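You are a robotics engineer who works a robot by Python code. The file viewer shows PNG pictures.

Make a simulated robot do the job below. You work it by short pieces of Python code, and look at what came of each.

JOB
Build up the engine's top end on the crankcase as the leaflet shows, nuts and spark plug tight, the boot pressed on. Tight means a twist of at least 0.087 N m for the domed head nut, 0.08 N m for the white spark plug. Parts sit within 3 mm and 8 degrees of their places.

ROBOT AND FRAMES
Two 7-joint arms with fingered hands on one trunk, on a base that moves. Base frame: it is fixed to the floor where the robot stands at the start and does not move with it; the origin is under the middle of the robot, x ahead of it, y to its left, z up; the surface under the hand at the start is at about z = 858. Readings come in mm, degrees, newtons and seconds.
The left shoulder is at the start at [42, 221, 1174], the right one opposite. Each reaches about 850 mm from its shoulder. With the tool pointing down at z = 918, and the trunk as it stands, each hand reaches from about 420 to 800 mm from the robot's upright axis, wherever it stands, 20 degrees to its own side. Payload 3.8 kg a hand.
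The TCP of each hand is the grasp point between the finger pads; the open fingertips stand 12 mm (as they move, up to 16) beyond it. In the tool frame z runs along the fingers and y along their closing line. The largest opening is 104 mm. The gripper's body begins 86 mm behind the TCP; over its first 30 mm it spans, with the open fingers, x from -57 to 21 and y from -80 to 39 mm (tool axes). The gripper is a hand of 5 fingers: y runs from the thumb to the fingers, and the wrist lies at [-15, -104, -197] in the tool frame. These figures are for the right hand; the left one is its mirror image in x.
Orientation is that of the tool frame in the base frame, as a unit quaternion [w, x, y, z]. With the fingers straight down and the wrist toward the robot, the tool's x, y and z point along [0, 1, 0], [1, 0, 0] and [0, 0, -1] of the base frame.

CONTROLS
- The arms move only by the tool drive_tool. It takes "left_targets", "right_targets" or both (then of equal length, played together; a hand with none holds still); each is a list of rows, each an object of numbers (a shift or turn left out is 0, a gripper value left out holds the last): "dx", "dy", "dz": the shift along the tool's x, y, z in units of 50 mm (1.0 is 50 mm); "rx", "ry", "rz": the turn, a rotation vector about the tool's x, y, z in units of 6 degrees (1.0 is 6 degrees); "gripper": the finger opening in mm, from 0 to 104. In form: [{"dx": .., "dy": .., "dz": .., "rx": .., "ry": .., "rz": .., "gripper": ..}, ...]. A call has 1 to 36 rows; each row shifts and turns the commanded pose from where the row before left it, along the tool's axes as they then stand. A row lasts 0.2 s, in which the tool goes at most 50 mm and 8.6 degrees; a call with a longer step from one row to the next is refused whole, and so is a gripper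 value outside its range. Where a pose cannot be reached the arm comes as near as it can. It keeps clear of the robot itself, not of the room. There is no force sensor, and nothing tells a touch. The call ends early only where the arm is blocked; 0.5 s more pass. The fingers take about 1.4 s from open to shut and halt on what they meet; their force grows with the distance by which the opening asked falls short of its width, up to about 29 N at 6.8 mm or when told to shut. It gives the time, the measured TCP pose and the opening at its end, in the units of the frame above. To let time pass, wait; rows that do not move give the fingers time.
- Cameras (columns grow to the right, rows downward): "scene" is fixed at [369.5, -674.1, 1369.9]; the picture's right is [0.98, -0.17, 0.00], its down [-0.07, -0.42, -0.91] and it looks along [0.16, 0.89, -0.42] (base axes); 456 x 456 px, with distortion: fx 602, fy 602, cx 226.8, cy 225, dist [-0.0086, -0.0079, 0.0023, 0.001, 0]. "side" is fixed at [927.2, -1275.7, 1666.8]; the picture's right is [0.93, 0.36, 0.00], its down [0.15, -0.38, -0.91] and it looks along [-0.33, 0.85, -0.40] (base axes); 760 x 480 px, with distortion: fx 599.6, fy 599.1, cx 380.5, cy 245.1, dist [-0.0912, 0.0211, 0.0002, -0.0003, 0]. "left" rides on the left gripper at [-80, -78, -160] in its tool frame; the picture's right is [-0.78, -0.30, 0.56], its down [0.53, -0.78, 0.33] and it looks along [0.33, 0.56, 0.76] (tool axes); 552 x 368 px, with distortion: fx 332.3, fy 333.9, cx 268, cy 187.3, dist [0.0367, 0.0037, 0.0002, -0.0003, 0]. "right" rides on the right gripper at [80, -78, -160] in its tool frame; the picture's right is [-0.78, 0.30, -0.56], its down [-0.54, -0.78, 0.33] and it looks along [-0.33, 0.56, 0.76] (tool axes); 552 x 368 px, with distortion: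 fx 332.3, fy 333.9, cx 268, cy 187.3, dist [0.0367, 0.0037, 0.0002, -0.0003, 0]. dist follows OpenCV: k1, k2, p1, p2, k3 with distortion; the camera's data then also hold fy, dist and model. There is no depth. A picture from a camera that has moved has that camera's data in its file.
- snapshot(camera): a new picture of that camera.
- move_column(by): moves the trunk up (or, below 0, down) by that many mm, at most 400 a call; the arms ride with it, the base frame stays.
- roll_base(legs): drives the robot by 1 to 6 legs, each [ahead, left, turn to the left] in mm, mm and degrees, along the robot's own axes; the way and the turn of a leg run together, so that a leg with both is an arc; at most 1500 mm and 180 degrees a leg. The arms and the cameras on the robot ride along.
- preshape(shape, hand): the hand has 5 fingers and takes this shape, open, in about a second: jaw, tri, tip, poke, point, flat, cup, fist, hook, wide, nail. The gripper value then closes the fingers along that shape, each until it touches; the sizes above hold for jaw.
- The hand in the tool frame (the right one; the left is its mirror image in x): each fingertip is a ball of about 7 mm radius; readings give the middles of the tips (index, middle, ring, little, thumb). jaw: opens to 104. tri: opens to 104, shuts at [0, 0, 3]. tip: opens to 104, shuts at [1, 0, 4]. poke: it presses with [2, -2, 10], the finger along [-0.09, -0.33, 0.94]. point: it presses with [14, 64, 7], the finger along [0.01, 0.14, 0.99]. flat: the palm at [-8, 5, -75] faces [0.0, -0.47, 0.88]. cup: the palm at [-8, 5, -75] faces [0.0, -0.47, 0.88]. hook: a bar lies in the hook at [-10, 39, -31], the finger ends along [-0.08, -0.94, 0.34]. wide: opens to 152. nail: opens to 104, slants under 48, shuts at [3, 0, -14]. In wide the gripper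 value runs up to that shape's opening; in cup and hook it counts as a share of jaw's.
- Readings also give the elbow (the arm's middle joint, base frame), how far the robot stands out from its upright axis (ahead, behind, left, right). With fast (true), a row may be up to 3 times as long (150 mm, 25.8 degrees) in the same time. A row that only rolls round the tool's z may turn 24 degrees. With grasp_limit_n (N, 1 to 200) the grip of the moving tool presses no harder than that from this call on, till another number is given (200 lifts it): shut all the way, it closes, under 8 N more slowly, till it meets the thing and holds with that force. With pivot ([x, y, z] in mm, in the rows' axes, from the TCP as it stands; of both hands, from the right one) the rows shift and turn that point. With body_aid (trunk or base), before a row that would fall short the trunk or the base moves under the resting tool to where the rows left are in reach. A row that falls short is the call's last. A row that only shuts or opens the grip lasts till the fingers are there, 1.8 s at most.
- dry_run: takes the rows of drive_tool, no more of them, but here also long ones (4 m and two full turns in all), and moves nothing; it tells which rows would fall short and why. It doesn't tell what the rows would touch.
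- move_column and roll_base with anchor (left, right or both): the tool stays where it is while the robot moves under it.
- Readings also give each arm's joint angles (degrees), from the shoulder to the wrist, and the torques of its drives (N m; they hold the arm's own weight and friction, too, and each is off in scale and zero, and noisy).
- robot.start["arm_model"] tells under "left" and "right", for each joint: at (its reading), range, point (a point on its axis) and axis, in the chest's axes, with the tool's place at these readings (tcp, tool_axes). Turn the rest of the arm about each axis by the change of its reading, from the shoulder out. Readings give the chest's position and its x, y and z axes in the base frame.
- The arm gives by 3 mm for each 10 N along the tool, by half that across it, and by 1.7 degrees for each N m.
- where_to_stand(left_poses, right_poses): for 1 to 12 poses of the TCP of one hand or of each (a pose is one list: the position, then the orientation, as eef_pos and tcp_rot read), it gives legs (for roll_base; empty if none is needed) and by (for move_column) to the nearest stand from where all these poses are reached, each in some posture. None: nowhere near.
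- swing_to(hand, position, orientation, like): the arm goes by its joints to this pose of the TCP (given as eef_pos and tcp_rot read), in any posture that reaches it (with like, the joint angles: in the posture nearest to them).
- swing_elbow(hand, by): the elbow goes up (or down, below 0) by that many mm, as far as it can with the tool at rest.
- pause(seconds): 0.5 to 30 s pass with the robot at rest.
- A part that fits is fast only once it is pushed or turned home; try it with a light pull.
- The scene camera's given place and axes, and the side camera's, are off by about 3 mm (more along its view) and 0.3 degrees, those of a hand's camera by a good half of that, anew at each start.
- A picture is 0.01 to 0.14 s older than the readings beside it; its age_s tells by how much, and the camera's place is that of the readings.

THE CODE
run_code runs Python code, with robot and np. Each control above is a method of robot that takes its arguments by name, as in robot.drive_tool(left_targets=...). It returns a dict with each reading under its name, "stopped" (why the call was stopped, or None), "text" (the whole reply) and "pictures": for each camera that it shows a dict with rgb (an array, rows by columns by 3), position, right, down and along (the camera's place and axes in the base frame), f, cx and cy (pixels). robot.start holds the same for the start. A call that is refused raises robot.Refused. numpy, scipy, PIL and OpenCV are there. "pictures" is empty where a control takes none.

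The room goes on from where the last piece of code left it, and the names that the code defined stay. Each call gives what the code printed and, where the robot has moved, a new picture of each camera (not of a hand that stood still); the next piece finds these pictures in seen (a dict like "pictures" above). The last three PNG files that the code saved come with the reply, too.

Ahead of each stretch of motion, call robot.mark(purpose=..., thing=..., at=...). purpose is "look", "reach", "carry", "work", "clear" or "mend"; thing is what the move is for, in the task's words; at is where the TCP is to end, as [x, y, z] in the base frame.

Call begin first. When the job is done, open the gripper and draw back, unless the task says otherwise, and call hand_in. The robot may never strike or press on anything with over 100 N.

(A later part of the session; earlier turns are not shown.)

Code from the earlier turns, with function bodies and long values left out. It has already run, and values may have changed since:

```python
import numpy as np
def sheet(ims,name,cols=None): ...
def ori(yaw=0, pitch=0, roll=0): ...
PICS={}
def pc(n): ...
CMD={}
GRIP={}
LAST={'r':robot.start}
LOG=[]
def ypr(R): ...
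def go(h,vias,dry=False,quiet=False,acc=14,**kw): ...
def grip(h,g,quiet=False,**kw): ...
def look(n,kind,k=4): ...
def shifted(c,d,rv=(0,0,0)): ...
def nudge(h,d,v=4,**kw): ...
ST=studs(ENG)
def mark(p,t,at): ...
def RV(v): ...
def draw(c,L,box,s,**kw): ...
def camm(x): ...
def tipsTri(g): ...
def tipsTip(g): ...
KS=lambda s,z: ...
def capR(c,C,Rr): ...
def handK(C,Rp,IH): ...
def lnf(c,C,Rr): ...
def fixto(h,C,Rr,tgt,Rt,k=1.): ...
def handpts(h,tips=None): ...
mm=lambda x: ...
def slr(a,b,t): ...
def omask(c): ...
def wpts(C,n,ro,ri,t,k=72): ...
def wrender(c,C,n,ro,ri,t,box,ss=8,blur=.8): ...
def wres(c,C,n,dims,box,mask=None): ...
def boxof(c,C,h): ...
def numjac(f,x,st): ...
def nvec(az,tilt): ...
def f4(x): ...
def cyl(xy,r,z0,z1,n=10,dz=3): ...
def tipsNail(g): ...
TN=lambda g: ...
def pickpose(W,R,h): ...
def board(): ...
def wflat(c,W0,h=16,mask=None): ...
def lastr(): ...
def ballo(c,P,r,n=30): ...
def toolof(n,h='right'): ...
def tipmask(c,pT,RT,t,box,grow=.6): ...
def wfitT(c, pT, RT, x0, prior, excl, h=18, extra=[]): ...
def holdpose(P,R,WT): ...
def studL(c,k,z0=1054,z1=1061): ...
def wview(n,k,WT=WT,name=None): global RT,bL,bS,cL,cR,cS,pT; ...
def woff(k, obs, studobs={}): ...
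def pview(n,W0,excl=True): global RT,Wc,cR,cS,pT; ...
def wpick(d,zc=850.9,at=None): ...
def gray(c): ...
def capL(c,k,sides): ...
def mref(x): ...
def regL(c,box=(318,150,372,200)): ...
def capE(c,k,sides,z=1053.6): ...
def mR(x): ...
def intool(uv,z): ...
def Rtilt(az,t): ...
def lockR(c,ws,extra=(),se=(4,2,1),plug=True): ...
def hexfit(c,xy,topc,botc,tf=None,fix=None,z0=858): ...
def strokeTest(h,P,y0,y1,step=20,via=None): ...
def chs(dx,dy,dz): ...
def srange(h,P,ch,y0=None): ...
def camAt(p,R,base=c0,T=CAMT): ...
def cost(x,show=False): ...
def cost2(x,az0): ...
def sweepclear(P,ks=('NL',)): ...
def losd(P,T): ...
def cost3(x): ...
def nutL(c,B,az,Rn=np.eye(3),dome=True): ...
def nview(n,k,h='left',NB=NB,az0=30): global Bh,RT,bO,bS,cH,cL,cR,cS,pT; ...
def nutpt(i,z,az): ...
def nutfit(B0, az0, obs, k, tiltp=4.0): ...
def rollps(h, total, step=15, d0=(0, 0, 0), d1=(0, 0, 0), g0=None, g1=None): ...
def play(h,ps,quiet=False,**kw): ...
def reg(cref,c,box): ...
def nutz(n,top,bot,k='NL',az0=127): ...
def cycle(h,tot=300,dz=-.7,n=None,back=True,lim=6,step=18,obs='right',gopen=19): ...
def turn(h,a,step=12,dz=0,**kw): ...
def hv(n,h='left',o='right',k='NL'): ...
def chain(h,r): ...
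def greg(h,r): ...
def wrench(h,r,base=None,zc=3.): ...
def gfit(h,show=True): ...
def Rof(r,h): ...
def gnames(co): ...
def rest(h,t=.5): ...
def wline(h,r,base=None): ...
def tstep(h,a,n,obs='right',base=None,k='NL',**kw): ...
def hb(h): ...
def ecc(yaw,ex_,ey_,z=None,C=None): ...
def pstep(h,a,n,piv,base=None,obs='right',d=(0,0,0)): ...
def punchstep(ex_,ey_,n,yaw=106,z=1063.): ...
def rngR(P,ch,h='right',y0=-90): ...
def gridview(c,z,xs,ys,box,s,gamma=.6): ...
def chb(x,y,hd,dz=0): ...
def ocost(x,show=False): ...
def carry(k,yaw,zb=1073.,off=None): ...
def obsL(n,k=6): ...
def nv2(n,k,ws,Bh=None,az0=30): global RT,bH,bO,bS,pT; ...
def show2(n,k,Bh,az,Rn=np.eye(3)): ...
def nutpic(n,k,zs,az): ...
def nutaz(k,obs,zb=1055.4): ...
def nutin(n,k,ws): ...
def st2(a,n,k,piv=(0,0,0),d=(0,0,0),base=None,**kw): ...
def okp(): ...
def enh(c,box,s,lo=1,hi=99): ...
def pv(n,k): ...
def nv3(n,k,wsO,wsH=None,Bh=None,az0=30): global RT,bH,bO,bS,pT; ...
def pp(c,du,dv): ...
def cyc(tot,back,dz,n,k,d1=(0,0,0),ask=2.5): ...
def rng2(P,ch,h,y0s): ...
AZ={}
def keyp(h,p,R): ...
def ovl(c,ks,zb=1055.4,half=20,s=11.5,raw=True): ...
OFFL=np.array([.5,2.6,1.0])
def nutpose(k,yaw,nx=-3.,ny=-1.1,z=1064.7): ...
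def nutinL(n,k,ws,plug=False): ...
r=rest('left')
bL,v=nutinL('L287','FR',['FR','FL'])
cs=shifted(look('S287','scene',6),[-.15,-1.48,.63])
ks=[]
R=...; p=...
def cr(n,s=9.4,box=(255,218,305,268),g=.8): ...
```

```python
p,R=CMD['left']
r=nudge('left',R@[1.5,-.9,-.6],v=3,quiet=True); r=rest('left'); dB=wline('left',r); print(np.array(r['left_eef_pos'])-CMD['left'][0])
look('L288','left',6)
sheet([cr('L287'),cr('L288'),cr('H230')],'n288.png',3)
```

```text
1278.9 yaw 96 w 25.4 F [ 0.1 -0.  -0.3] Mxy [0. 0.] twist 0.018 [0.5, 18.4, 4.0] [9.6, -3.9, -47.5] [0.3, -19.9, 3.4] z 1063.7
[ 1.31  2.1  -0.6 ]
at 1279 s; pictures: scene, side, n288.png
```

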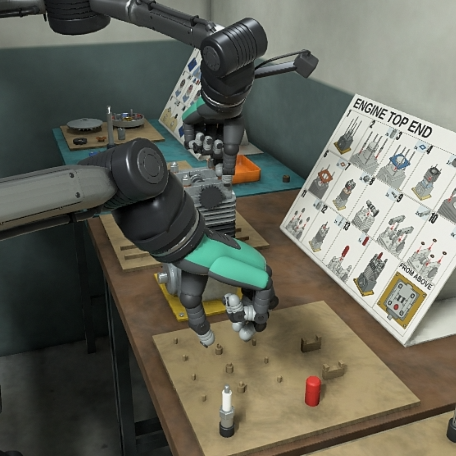

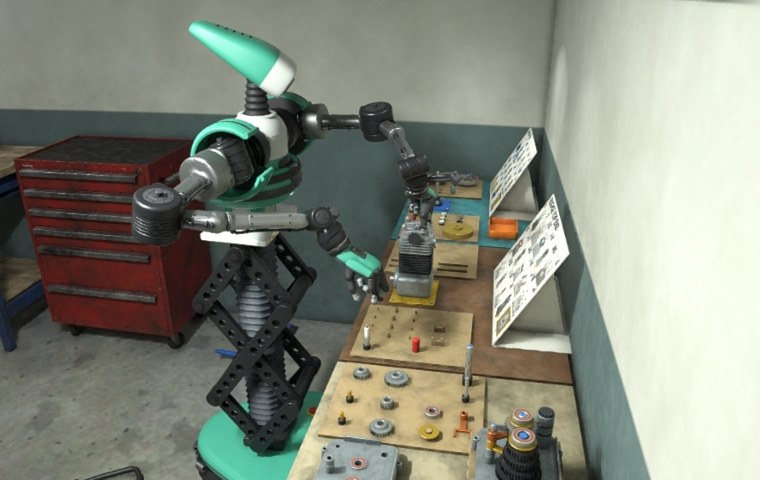

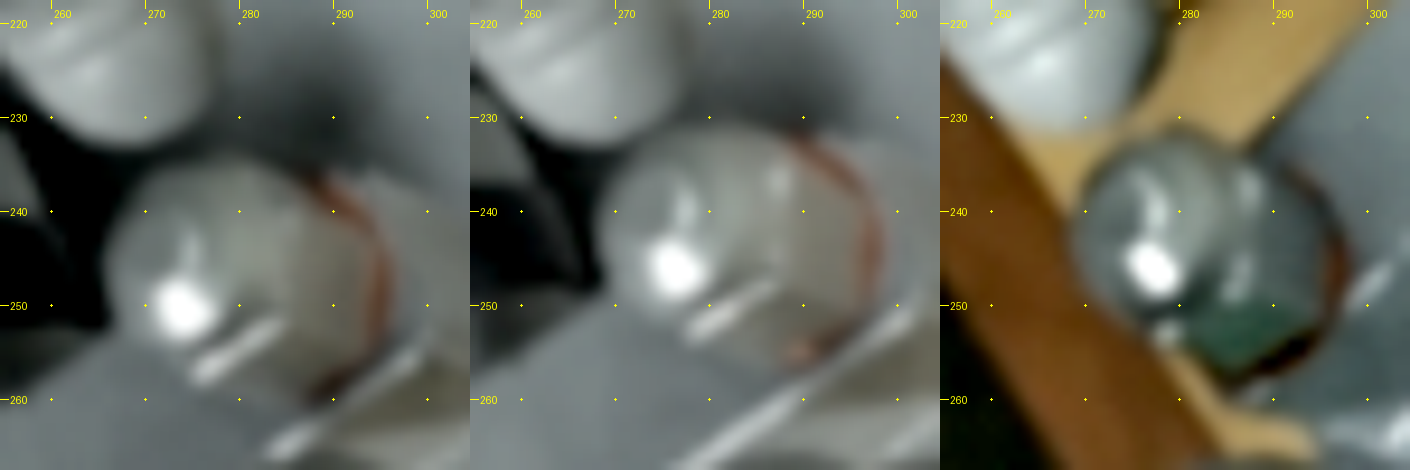

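```python
h='left'; mark('work','domed head nut',CMD[h][0]+OFFL)
def ps2(a,n,piv,base,d=(0,0,0),step=6):
    p,R=CMD[h]; c=p+R@np.array(piv,float); m=int(np.ceil(abs(a)/step)); ps=[]
    for i in range(m):
        Rz=RV([0,0,-a*(i+1)/m]); ps.append((c+Rz@(p-c)+R@np.array(d,float)*(i+1)/m,Rz@R,GRIP[h]))
    play(h,ps,quiet=True); r=rest(h); wline(h,r,base); look(n,h,4); return r
r=grip(h,0,quiet=True,grasp_limit_n=27); wline(h,r,dB); look('L289a',h,4)
r=ps2(18,'L289b',(-1,-9,0),dB)
sheet([cr('L289a'),cr('L289b'),cr('H231a'),cr('H231c')],'n289.png',4)
```

```text
1280.7 yaw 96 w 5.8 F [-8.1 -7.9 -0.2] Mxy [-0.   -0.01] twist 0.001 [-1.8, 2.2, 1.1] [8.5, -2.8, -51.9] [3.7, 4.2, -3.9] z 1062.7
1282.5 yaw 78 w 3.3 F [ -3.2 -10.7   1.4] Mxy [0.01 0.01] twist -0.011 [-2.8, 1.2, 1.8] [9.1, -1.7, -59.5] [4.8, 7.6, -5.6] z 1065.2
at 1283 s; pictures: scene, left, side, n289.png
```

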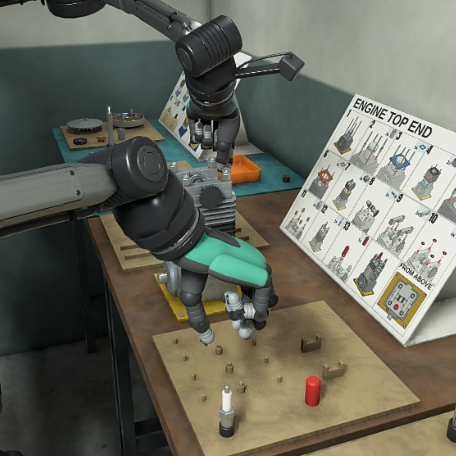

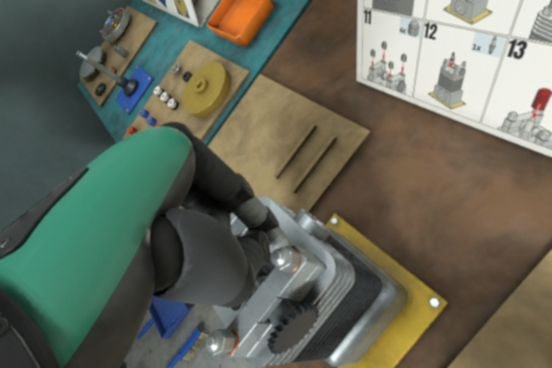

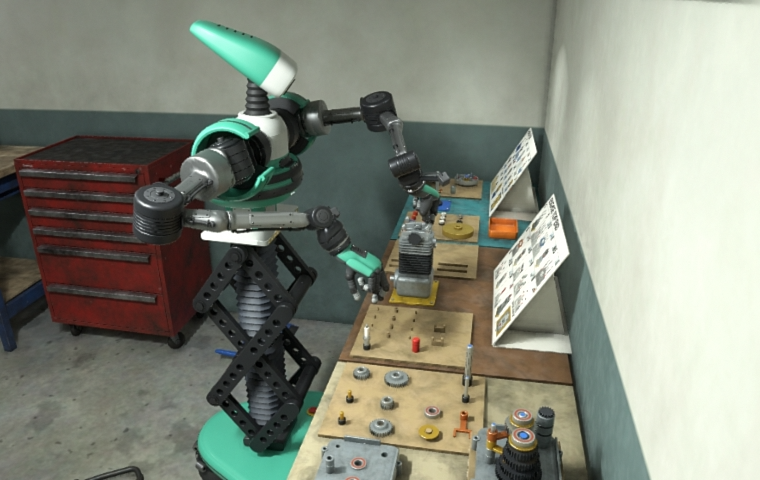

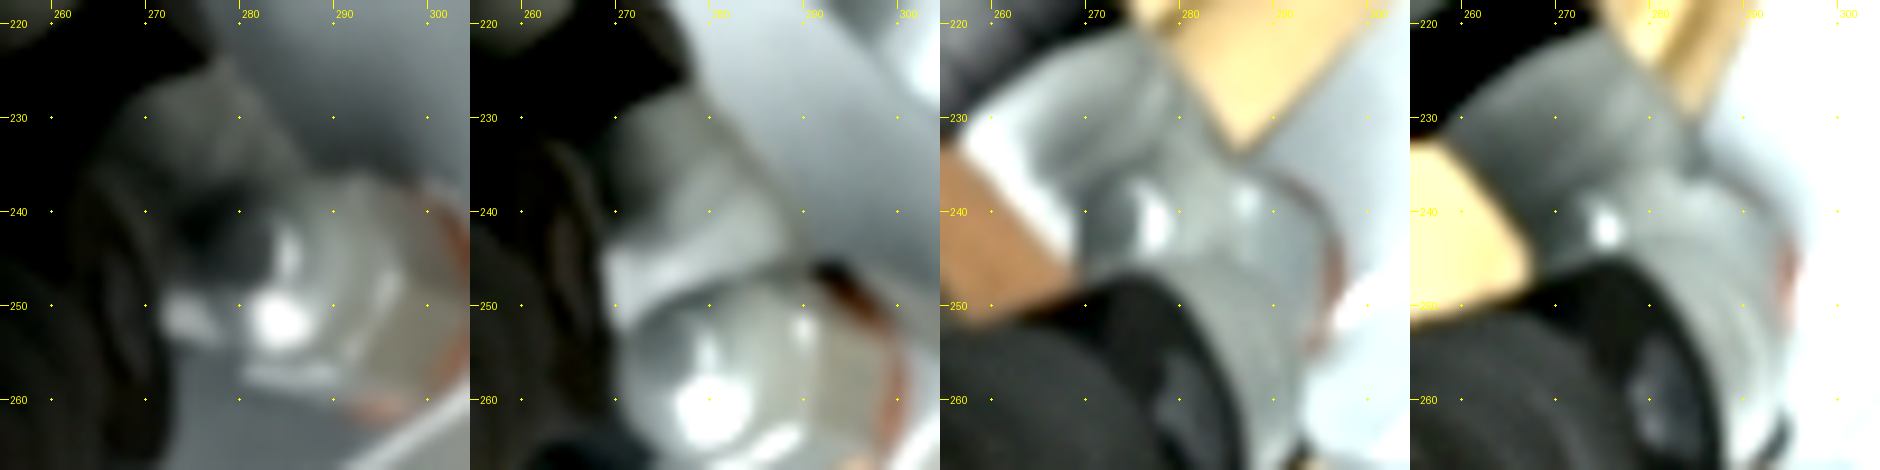

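```python
mark('mend','domed head nut',CMD[h][0]+[0,0,13])
r=nudge(h,[0,0,13],v=7,quiet=True); wline(h,r,dB)
r=grip(h,24,quiet=True); wline(h,r)
a=look('L290',h,8)
sheet([cr('L290',box=(262,222,312,272)),cr('L289b',box=(262,230,312,280))]+ovl(a,['FR'],raw=False),'n290.png',3)
```

```text
1284.2 yaw 77 w 0.0 F [-0.3  0.4  0.9] Mxy [-0. -0.] twist 0.051 [-5.5, -11.9, -3.5] [8.9, -2.8, -51.0] [5.2, 8.1, -3.8] z 1077.7
1286.2 yaw 77 w 24.0 F [-0.5 -0.   0.3] Mxy [-0.  0.] twist 0.002 [0.2, 19.1, 3.6] [8.9, -3.9, -46.7] [0.0, -20.3, 2.8] z 1079.3
at 1286 s; pictures: scene, left, side, n290.png
```

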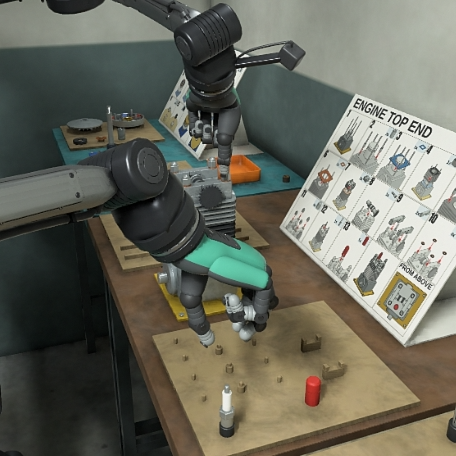

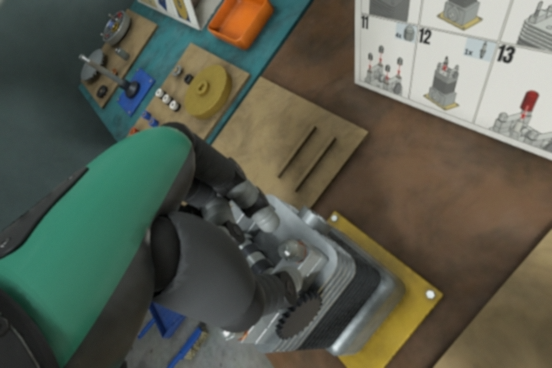

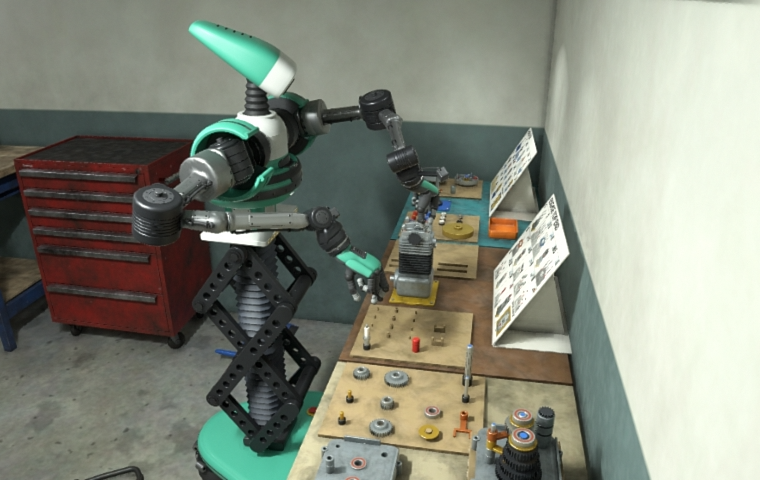

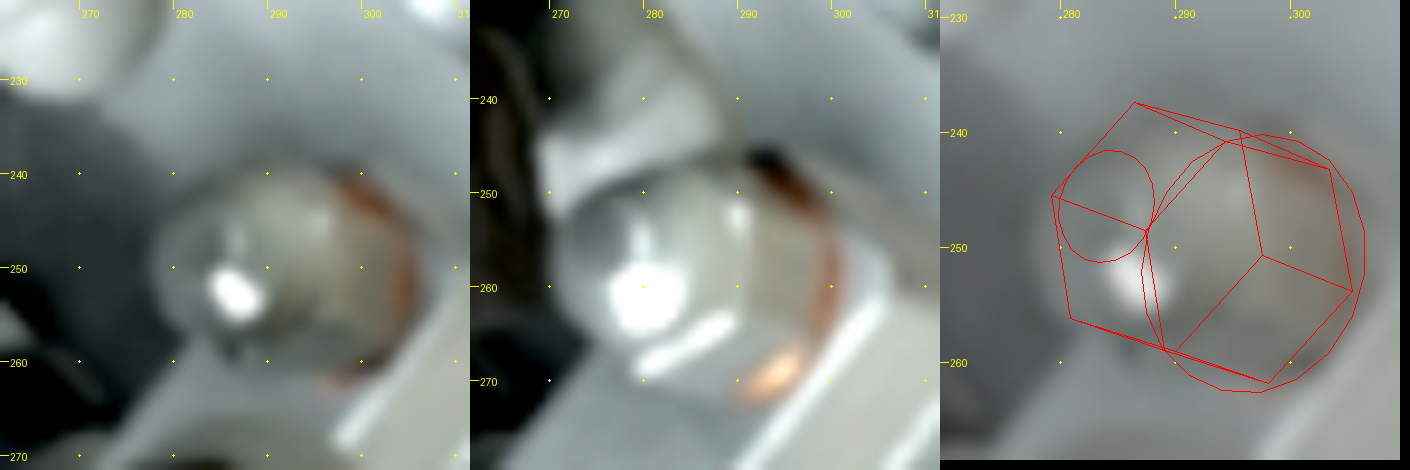

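```python
az=nutaz('FR',[(pc('L290'),[(296.5,244.5),(295,255.5),(286,259.5)])])
az2=nutaz('FR',[(pc('L289b'),[(290.8,252),(290,263),(279.5,268.5)])])
az3=nutaz('FR',[(pc('L288'),[(287.8,236),(287,248),(277,253.5)])])
az4=nutaz('NL',[(pc('H230'),[(287.7,237),(286.5,248.5),(277.5,253.5)])])
print(CMD[h][0],ypr(CMD[h][1]), np.array(LAST['r']['left_eef_pos'])-CMD[h][0])
```

```text
flat normal 12.5 shift [-0.6  0.5] res [ 0.5 -0.5  0.  -0.  -0.5  0.5]
flat normal 15.5 shift [1.4 1.2] res [ 0.5 -1.  -0.6  0.6 -0.   0.3]
flat normal 35.3 shift [-0.2 -0.4] res [ 0.3 -0.2 -0.3 -0.   0.1  0.3]
flat normal 25.0 shift [ 0.3 -1.3] res [ 0.4 -0.6  0.1  0.1 -0.6  0.7]
[ 508.42  152.94 1077.3 ] [77.5  0.   0. ] [0.18 2.86 2.  ]
at 1286 s; pictures: none, as the robot has not moved
```

```python
i288=[i for i,e in enumerate(LOG) if e[0]=='left' and abs(e[3]['time_s']-1278.9)<.06][0]; p288,R288=LOG[i288][1]
OFFL=np.array([*ST['FR'],1064.5])-R288@[-3.2,-.6,0]-p288; print(OFFL)
p,R=nutpose('FR',77,-2.3,-.8,1064.3); mark('reach','domed head nut',p+OFFL)
r=go(h,[dict(p=p+[0,0,6],R=R,v=7),dict(p=p,v=4)],quiet=True)
r=rest(h); dB=wline(h,r); print(np.array(r['left_eef_pos'])-CMD[h][0])
look('L291',h,6)
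sheet([cr('L287'),cr('L291'),cr('L288'),cr('H230')],'n291.png',4)
```

```text
[1.76 3.12 0.2 ]
1287.7 yaw 77 w 24.0 F [ 0.1 -0.3 -0.4] Mxy [-0. -0.] twist -0.016 [0.2, 19.1, 3.6] [8.9, -3.9, -46.7] [0.0, -20.3, 2.8] z 1064.2
[2.23 2.8  0.1 ]
at 1288 s; pictures: scene, left, side, n291.png
```

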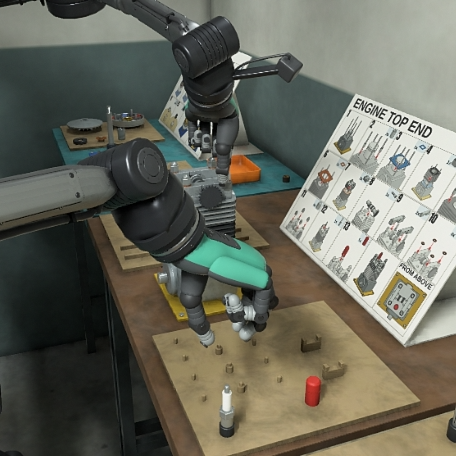

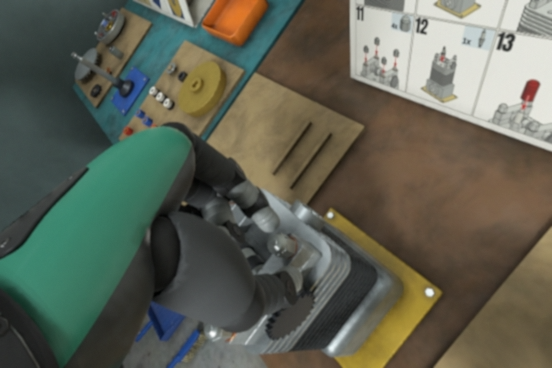

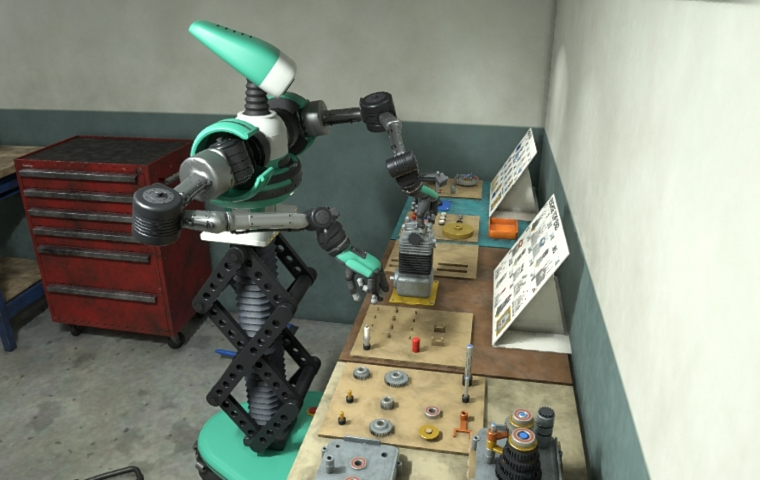

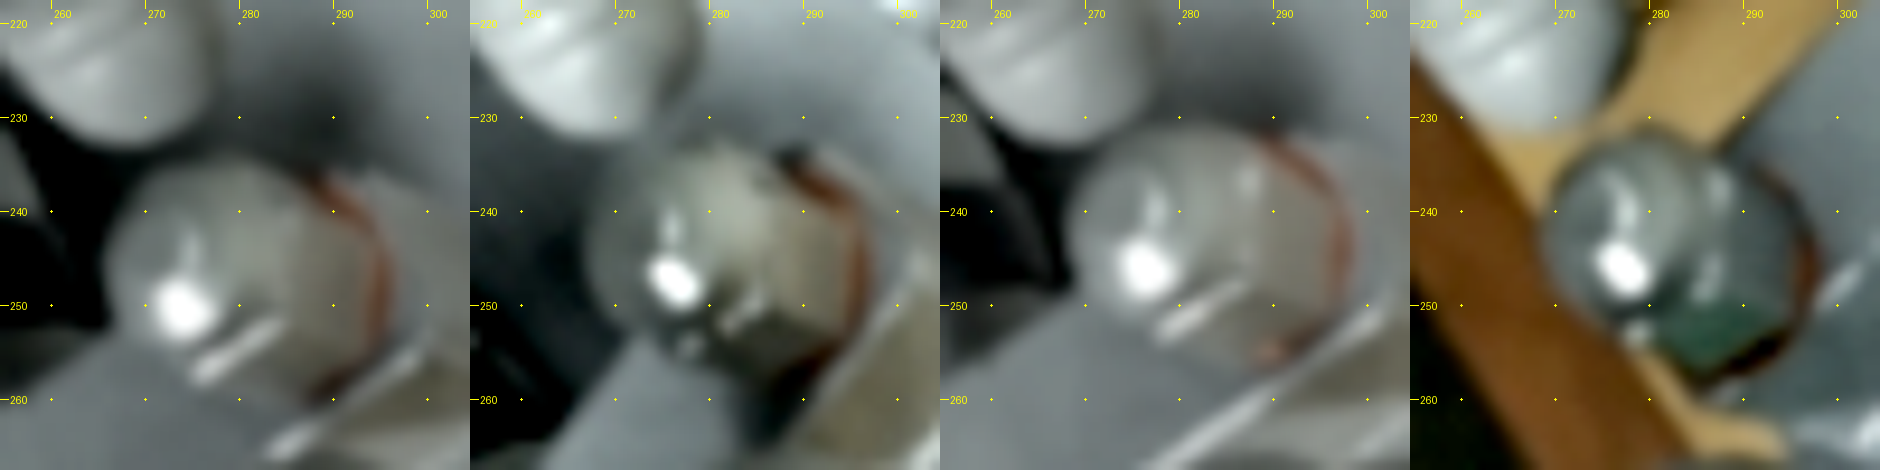

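```python
mark('work','domed head nut',CMD[h][0]+OFFL)
r=grip(h,0,quiet=True,grasp_limit_n=17); wline(h,r,dB); look('L292a',h,4)
def sits(r):
    t=r[h+'_fingertips']; return t[0][1]>4.5 and t[4][1]<-4.5 and abs(t[4][0])<4.2 and abs(t[0][0])<4.5
ims=[cr('L292a')]
if sits(r):
    r=ps2(15,'L292b',(-2.2,-2,0),dB,step=7.5); ims.append(cr('L292b'))
sheet(ims+[cr('H229a'),cr('H229b')],'n292.png',4)
```

```text
1289.3 yaw 77 w 9.1 F [ 1.  -0.3  0. ] Mxy [0.   0.01] twist 0.056 [-3.3, 6.2, 2.7] [9.2, -2.9, -52.4] [1.0, -6.5, 1.6] z 1064.0
1290.8 yaw 62 w 8.1 F [ 0.4 -0.8  2.9] Mxy [0.01 0.  ] twist 0.024 [-3.3, 7.0, 3.0] [9.5, -2.7, -57.6] [1.8, -6.4, 1.7] z 1064.1
at 1291 s; pictures: scene, left, side, n292.png
```

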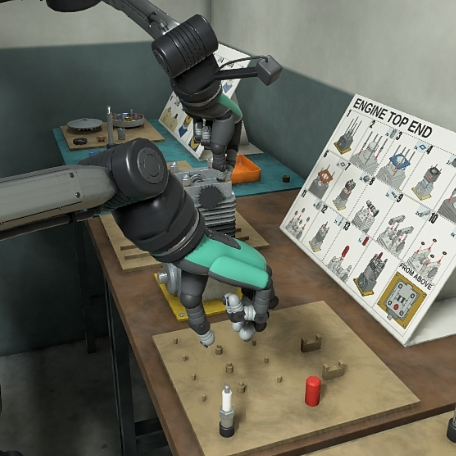

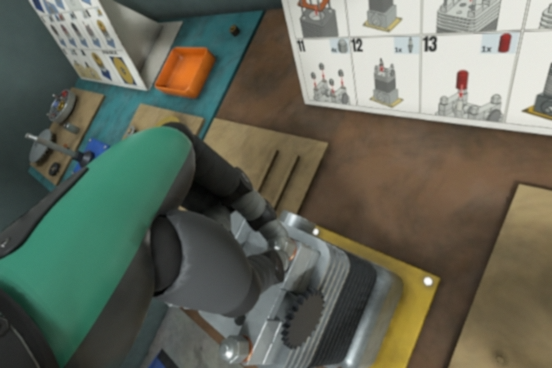

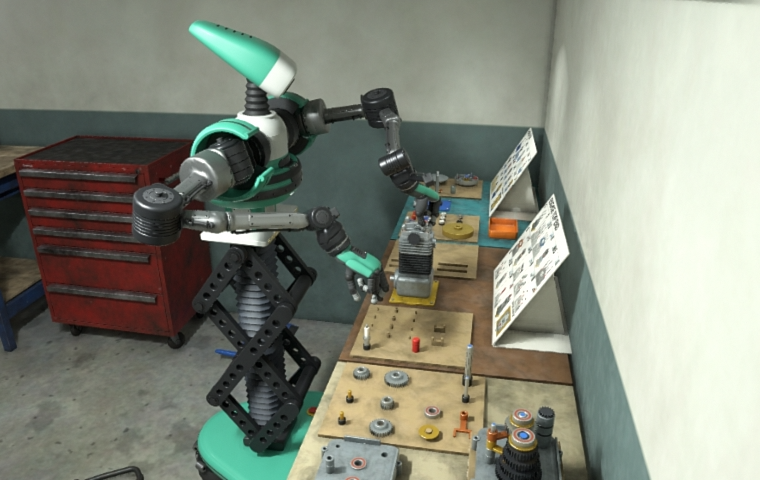

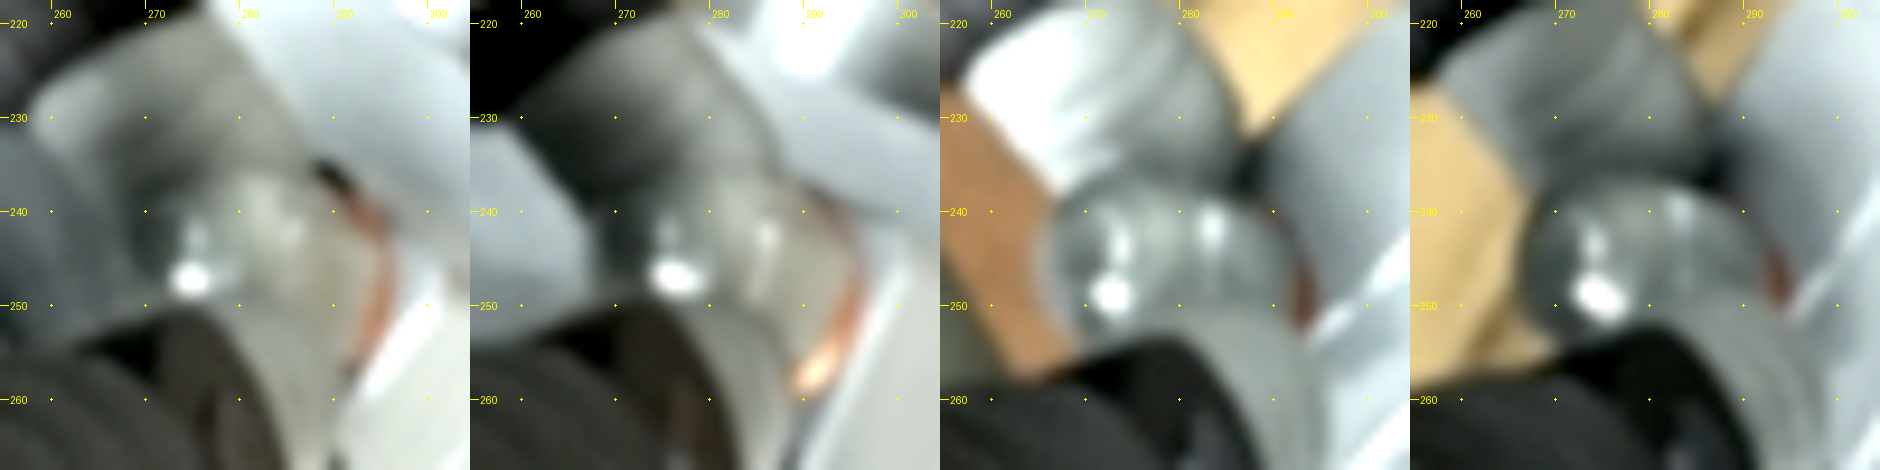

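```python
ims=[]
def shear(r):
    t=r[h+'_fingertips']; return np.degrees(np.arctan2(t[4][0]-t[0][0],t[0][1]-t[4][1]))
for j,n in enumerate(['L293a','L293b','L293c']):
    r=ps2(15,n,(-1.6,-1,0),dB,step=7.5); ims.append(cr(n)); print('   shear',round(shear(r)))
    if not sits(r) or shear(r)<8: break
sheet([cr('L292b')]+ims,'n293.png',4)
```

```text
1293.3 yaw 47 w 6.6 F [-1.  -1.2  3.3] Mxy [0.01 0.  ] twist 0.036 [-1.2, 8.0, 2.5] [7.6, -2.0, -57.8] [0.1, -6.1, 0.8] z 1064.5
   shear 5
at 1293 s; pictures: scene, left, side, n293.png
```

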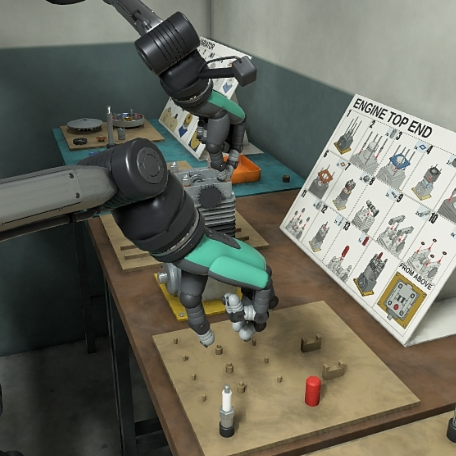

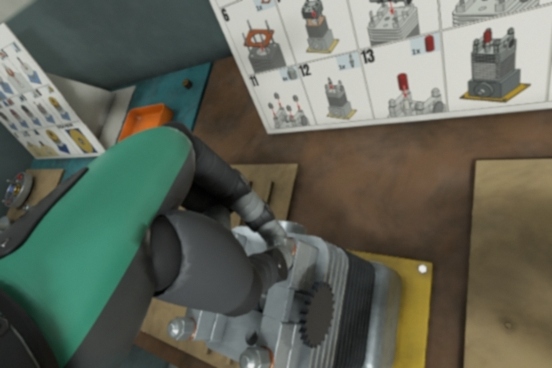

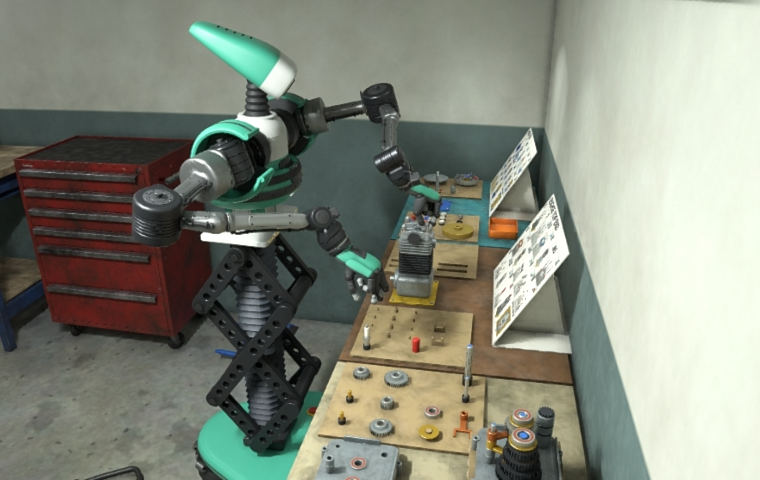

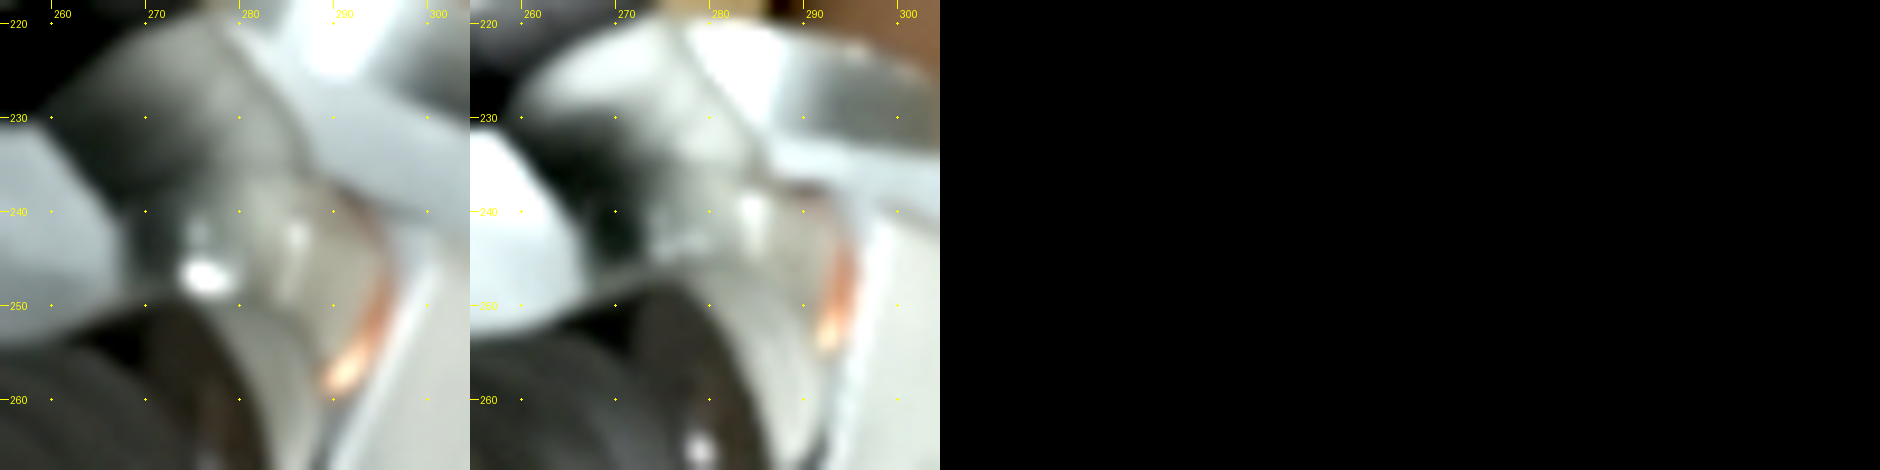

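```python
def ps3(a,n,piv,base,d=(0,0,0),step=5,**kw):
    p,R=CMD[h]; c=p+R@np.array(piv,float); m=int(np.ceil(abs(a)/step)); ps=[]
    for i in range(m):
        Rz=RV([0,0,-a*(i+1)/m]); ps.append((c+Rz@(p-c)+R@np.array(d,float)*(i+1)/m,Rz@R,GRIP[h]))
    play(h,ps,quiet=True,**kw); r=rest(h); wline(h,r,base); look(n,h,4); return r
ims=[]
r=ps3(10,'L294a',(-1,-6,0),dB,grasp_limit_n=27); ims.append(cr('L294a'))
if sits(r):
    r=ps3(10,'L294b',(-1,-6,0),dB); ims.append(cr('L294b'))
sheet([cr('L293a')]+ims,'n294.png',4)
```

```text
1294.8 yaw 37 w 4.1 F [ 0.9 -2.   1.9] Mxy [0.01 0.  ] twist 0.024 [-2.2, 7.2, 3.4] [8.6, -2.5, -58.2] [4.6, -4.6, 0.9] z 1064.7
at 1295 s; pictures: scene, left, side, n294.png
```

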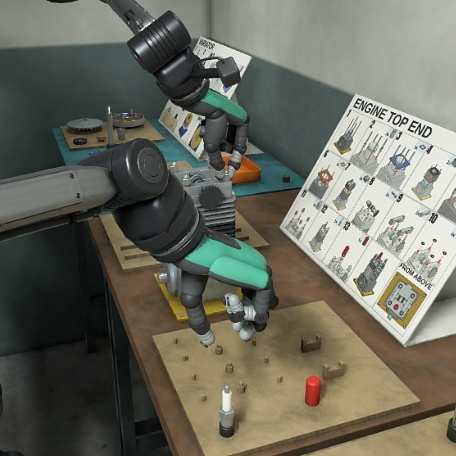

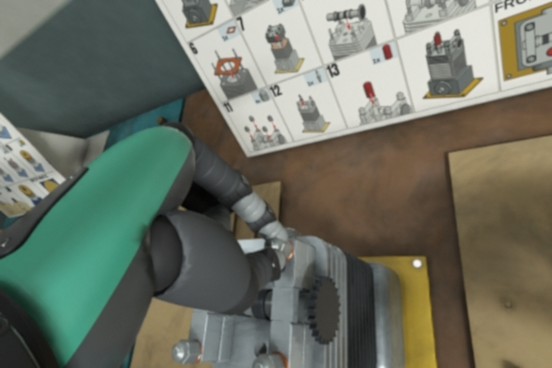

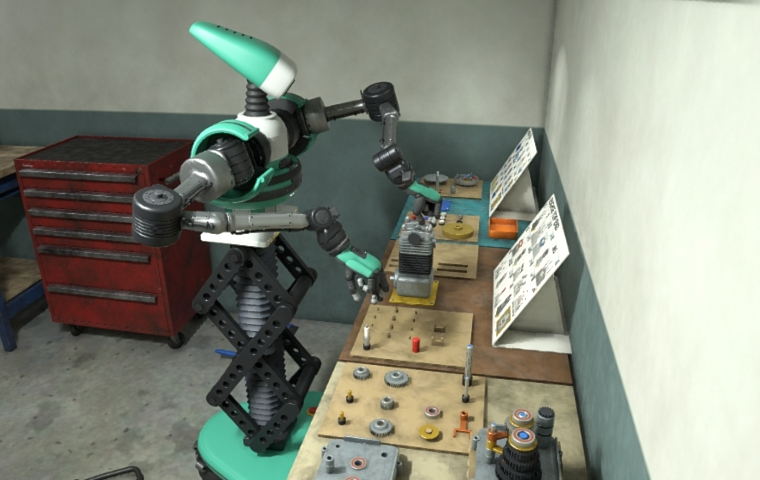

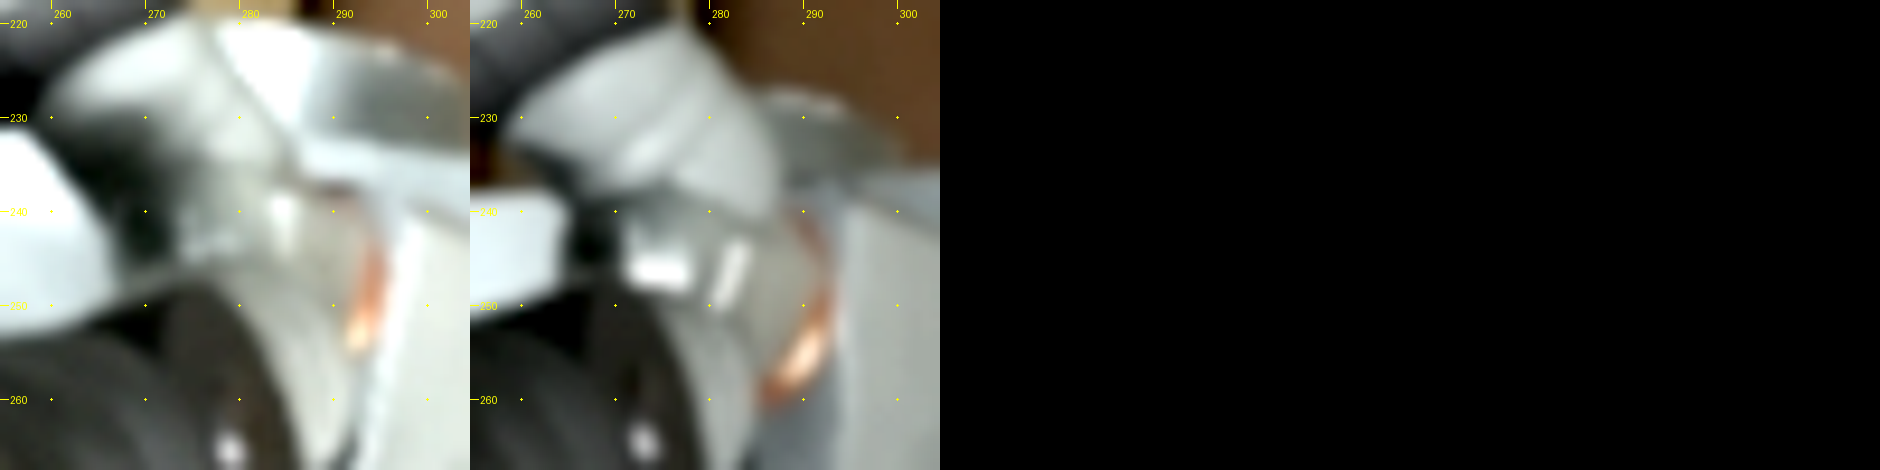

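```python
def holds(r):
    t=r[h+'_fingertips']; return t[0][1]>4.0 and t[4][1]<-3.5 and np.hypot(t[0][0]-t[4][0],t[0][1]-t[4][1])>10.5
ims=[]
for n in ['L295a','L295b']:
    r=ps3(12,n,(-1,-1.5,0),dB,step=6); ims.append(cr(n)); print('   shear',round(shear(r)))
    if not holds(r): break
sheet([cr('L294a')]+ims,'n295.png',4)
```

```text
1296.2 yaw 26 w 2.8 F [  0.3 -12.   -0.2] Mxy [0.02 0.  ] twist -0.03 [-3.0, 0.6, 1.3] [9.4, -1.6, -58.1] [4.6, 9.8, -5.3] z 1061.8
   shear 140
at 1296 s; pictures: scene, left, side, n295.png
```

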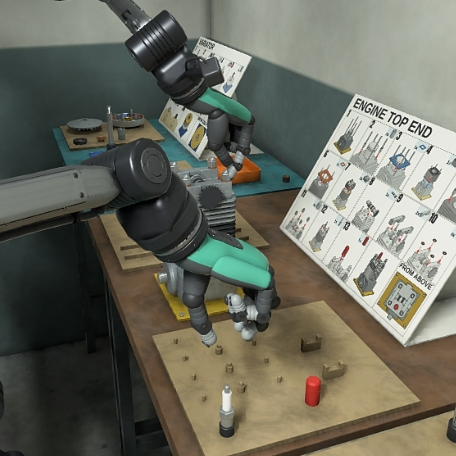

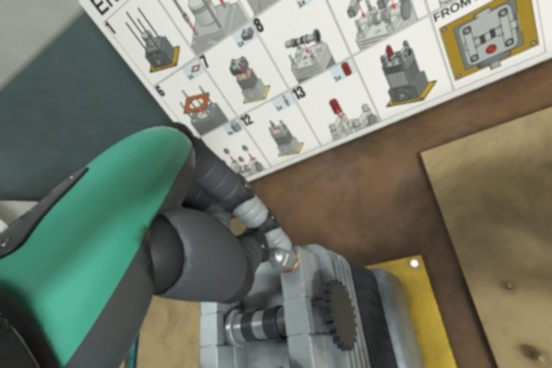

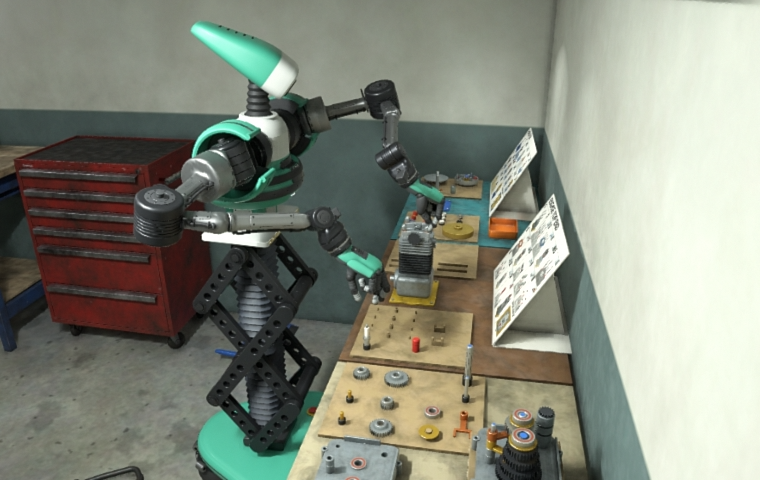

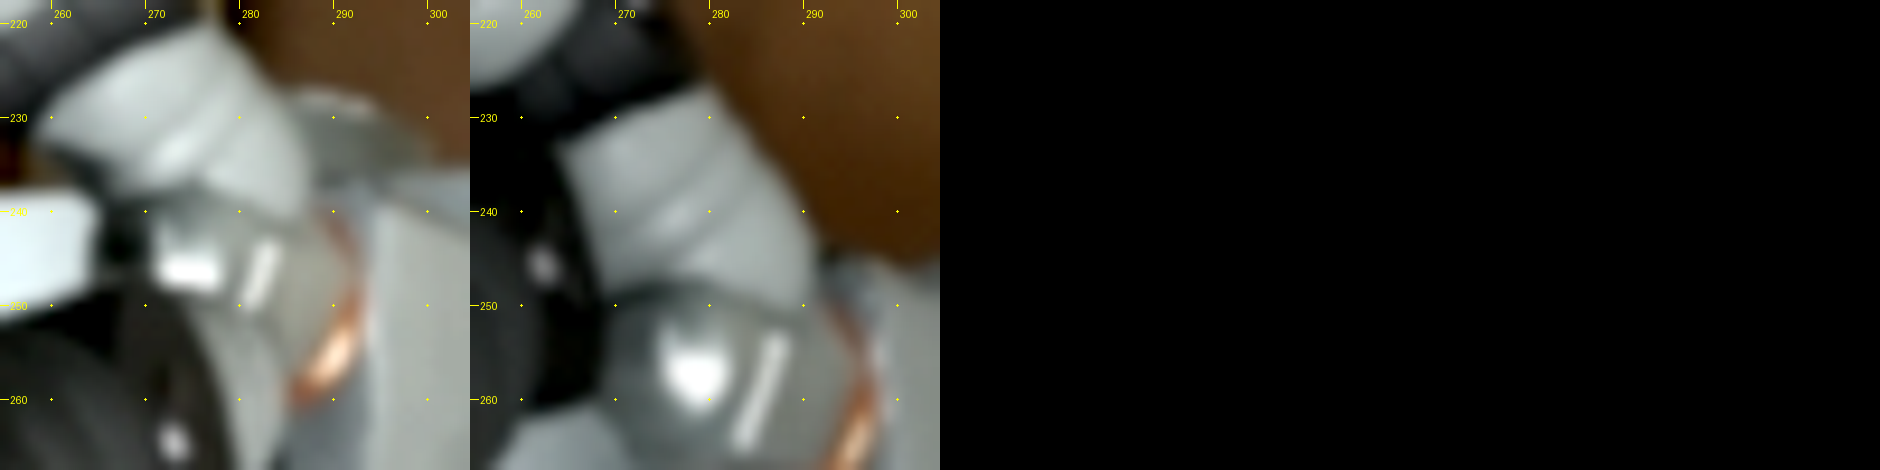

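```python
az=nutaz('FR',[(pc('L295a'),[(287.8,253),(283.5,265)])])
def regrip(k,yaw,n,nx=-3.,ny=-1.1,z=1064.4,up=13):
    p0,R0=CMD[h]; p,R=nutpose(k,yaw,nx,ny,z)
    r=go(h,[dict(p=p0+[0,0,up],v=7)],quiet=True)
    r=go(h,[dict(p=p+[0,0,up],R=R,g=24,v=7)],quiet=True)
    if r[h+'_gripper_width']<22: r=grip(h,24,quiet=True)
    wline(h,r); look(n,h,8); return p,R
mark('mend','domed head nut',CMD[h][0])
p,R=regrip('FR',az+60,'L296')
AZ['FR']=az
sheet([cr('L296',box=(262,222,312,272))]+ovl(pc('L296'),['FR'],raw=False),'n296.png',3)
```

```text
flat normal 8.3 shift [-0.4  1.2] res [ 0.1 -0.  -0.1 -0.1]
1300.3 yaw 68 w 23.6 F [ 0.2 -0.3 -0.5] Mxy [-0. -0.] twist -0.017 [-0.3, 18.4, 3.8] [9.0, -3.6, -47.6] [0.1, -20.0, 3.6] z 1077.5
at 1300 s; pictures: scene, left, side, n296.png
```

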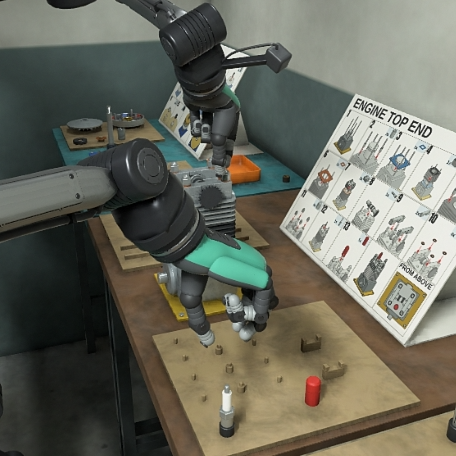

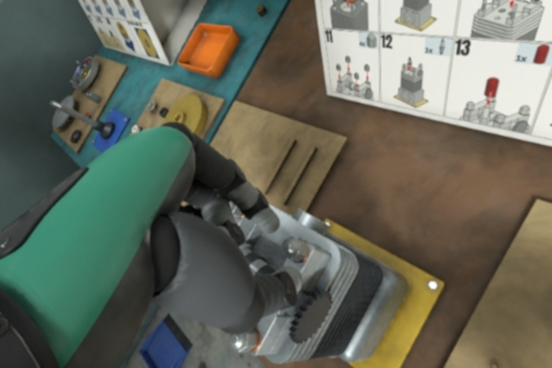

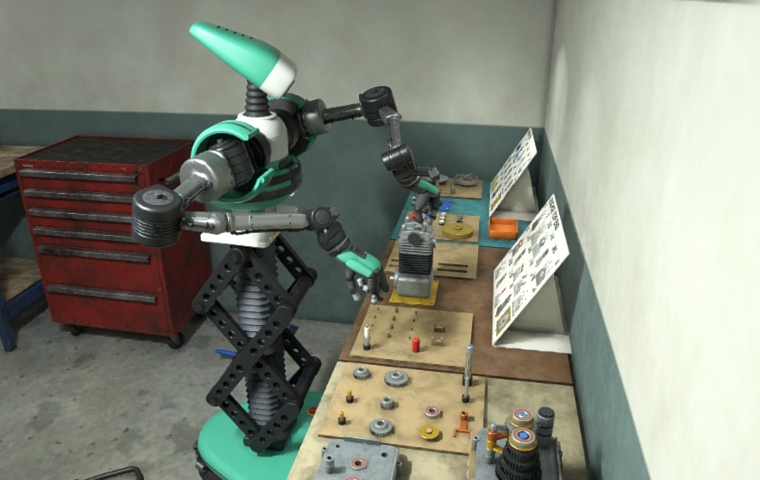

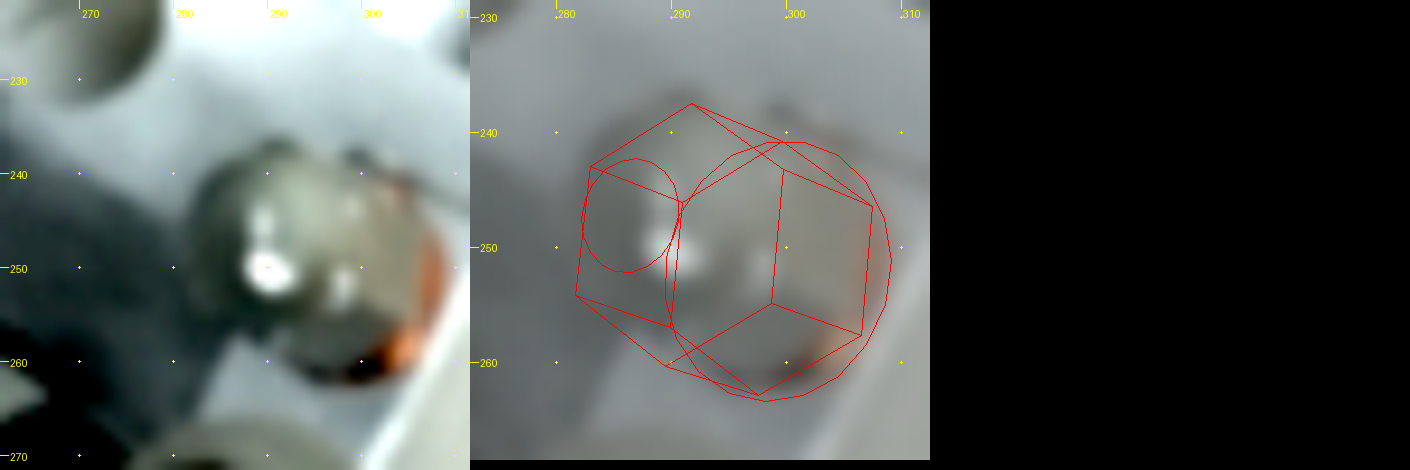

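```python
p,R=nutpose('FR',68.3,-2.7,-1.1,1064.3); mark('reach','domed head nut',p+OFFL)
r=go(h,[dict(p=p+[0,0,6],R=R,v=7),dict(p=p,v=4)],quiet=True)
r=rest(h); dB=wline(h,r); print(np.array(r['left_eef_pos'])-CMD[h][0])
look('L297',h,6)
sheet([cr('L291'),cr('L297'),cr('H230')],'n297.png',3)
```

```text
1301.6 yaw 68 w 23.6 F [ 0.2 -0.  -0.4] Mxy [ 0. -0.] twist -0.003 [-0.3, 18.4, 3.8] [9.0, -3.6, -47.6] [0.1, -20.0, 3.6] z 1065.5
[-0.03  3.07  1.4 ]
at 1302 s; pictures: scene, left, side, n297.png
```

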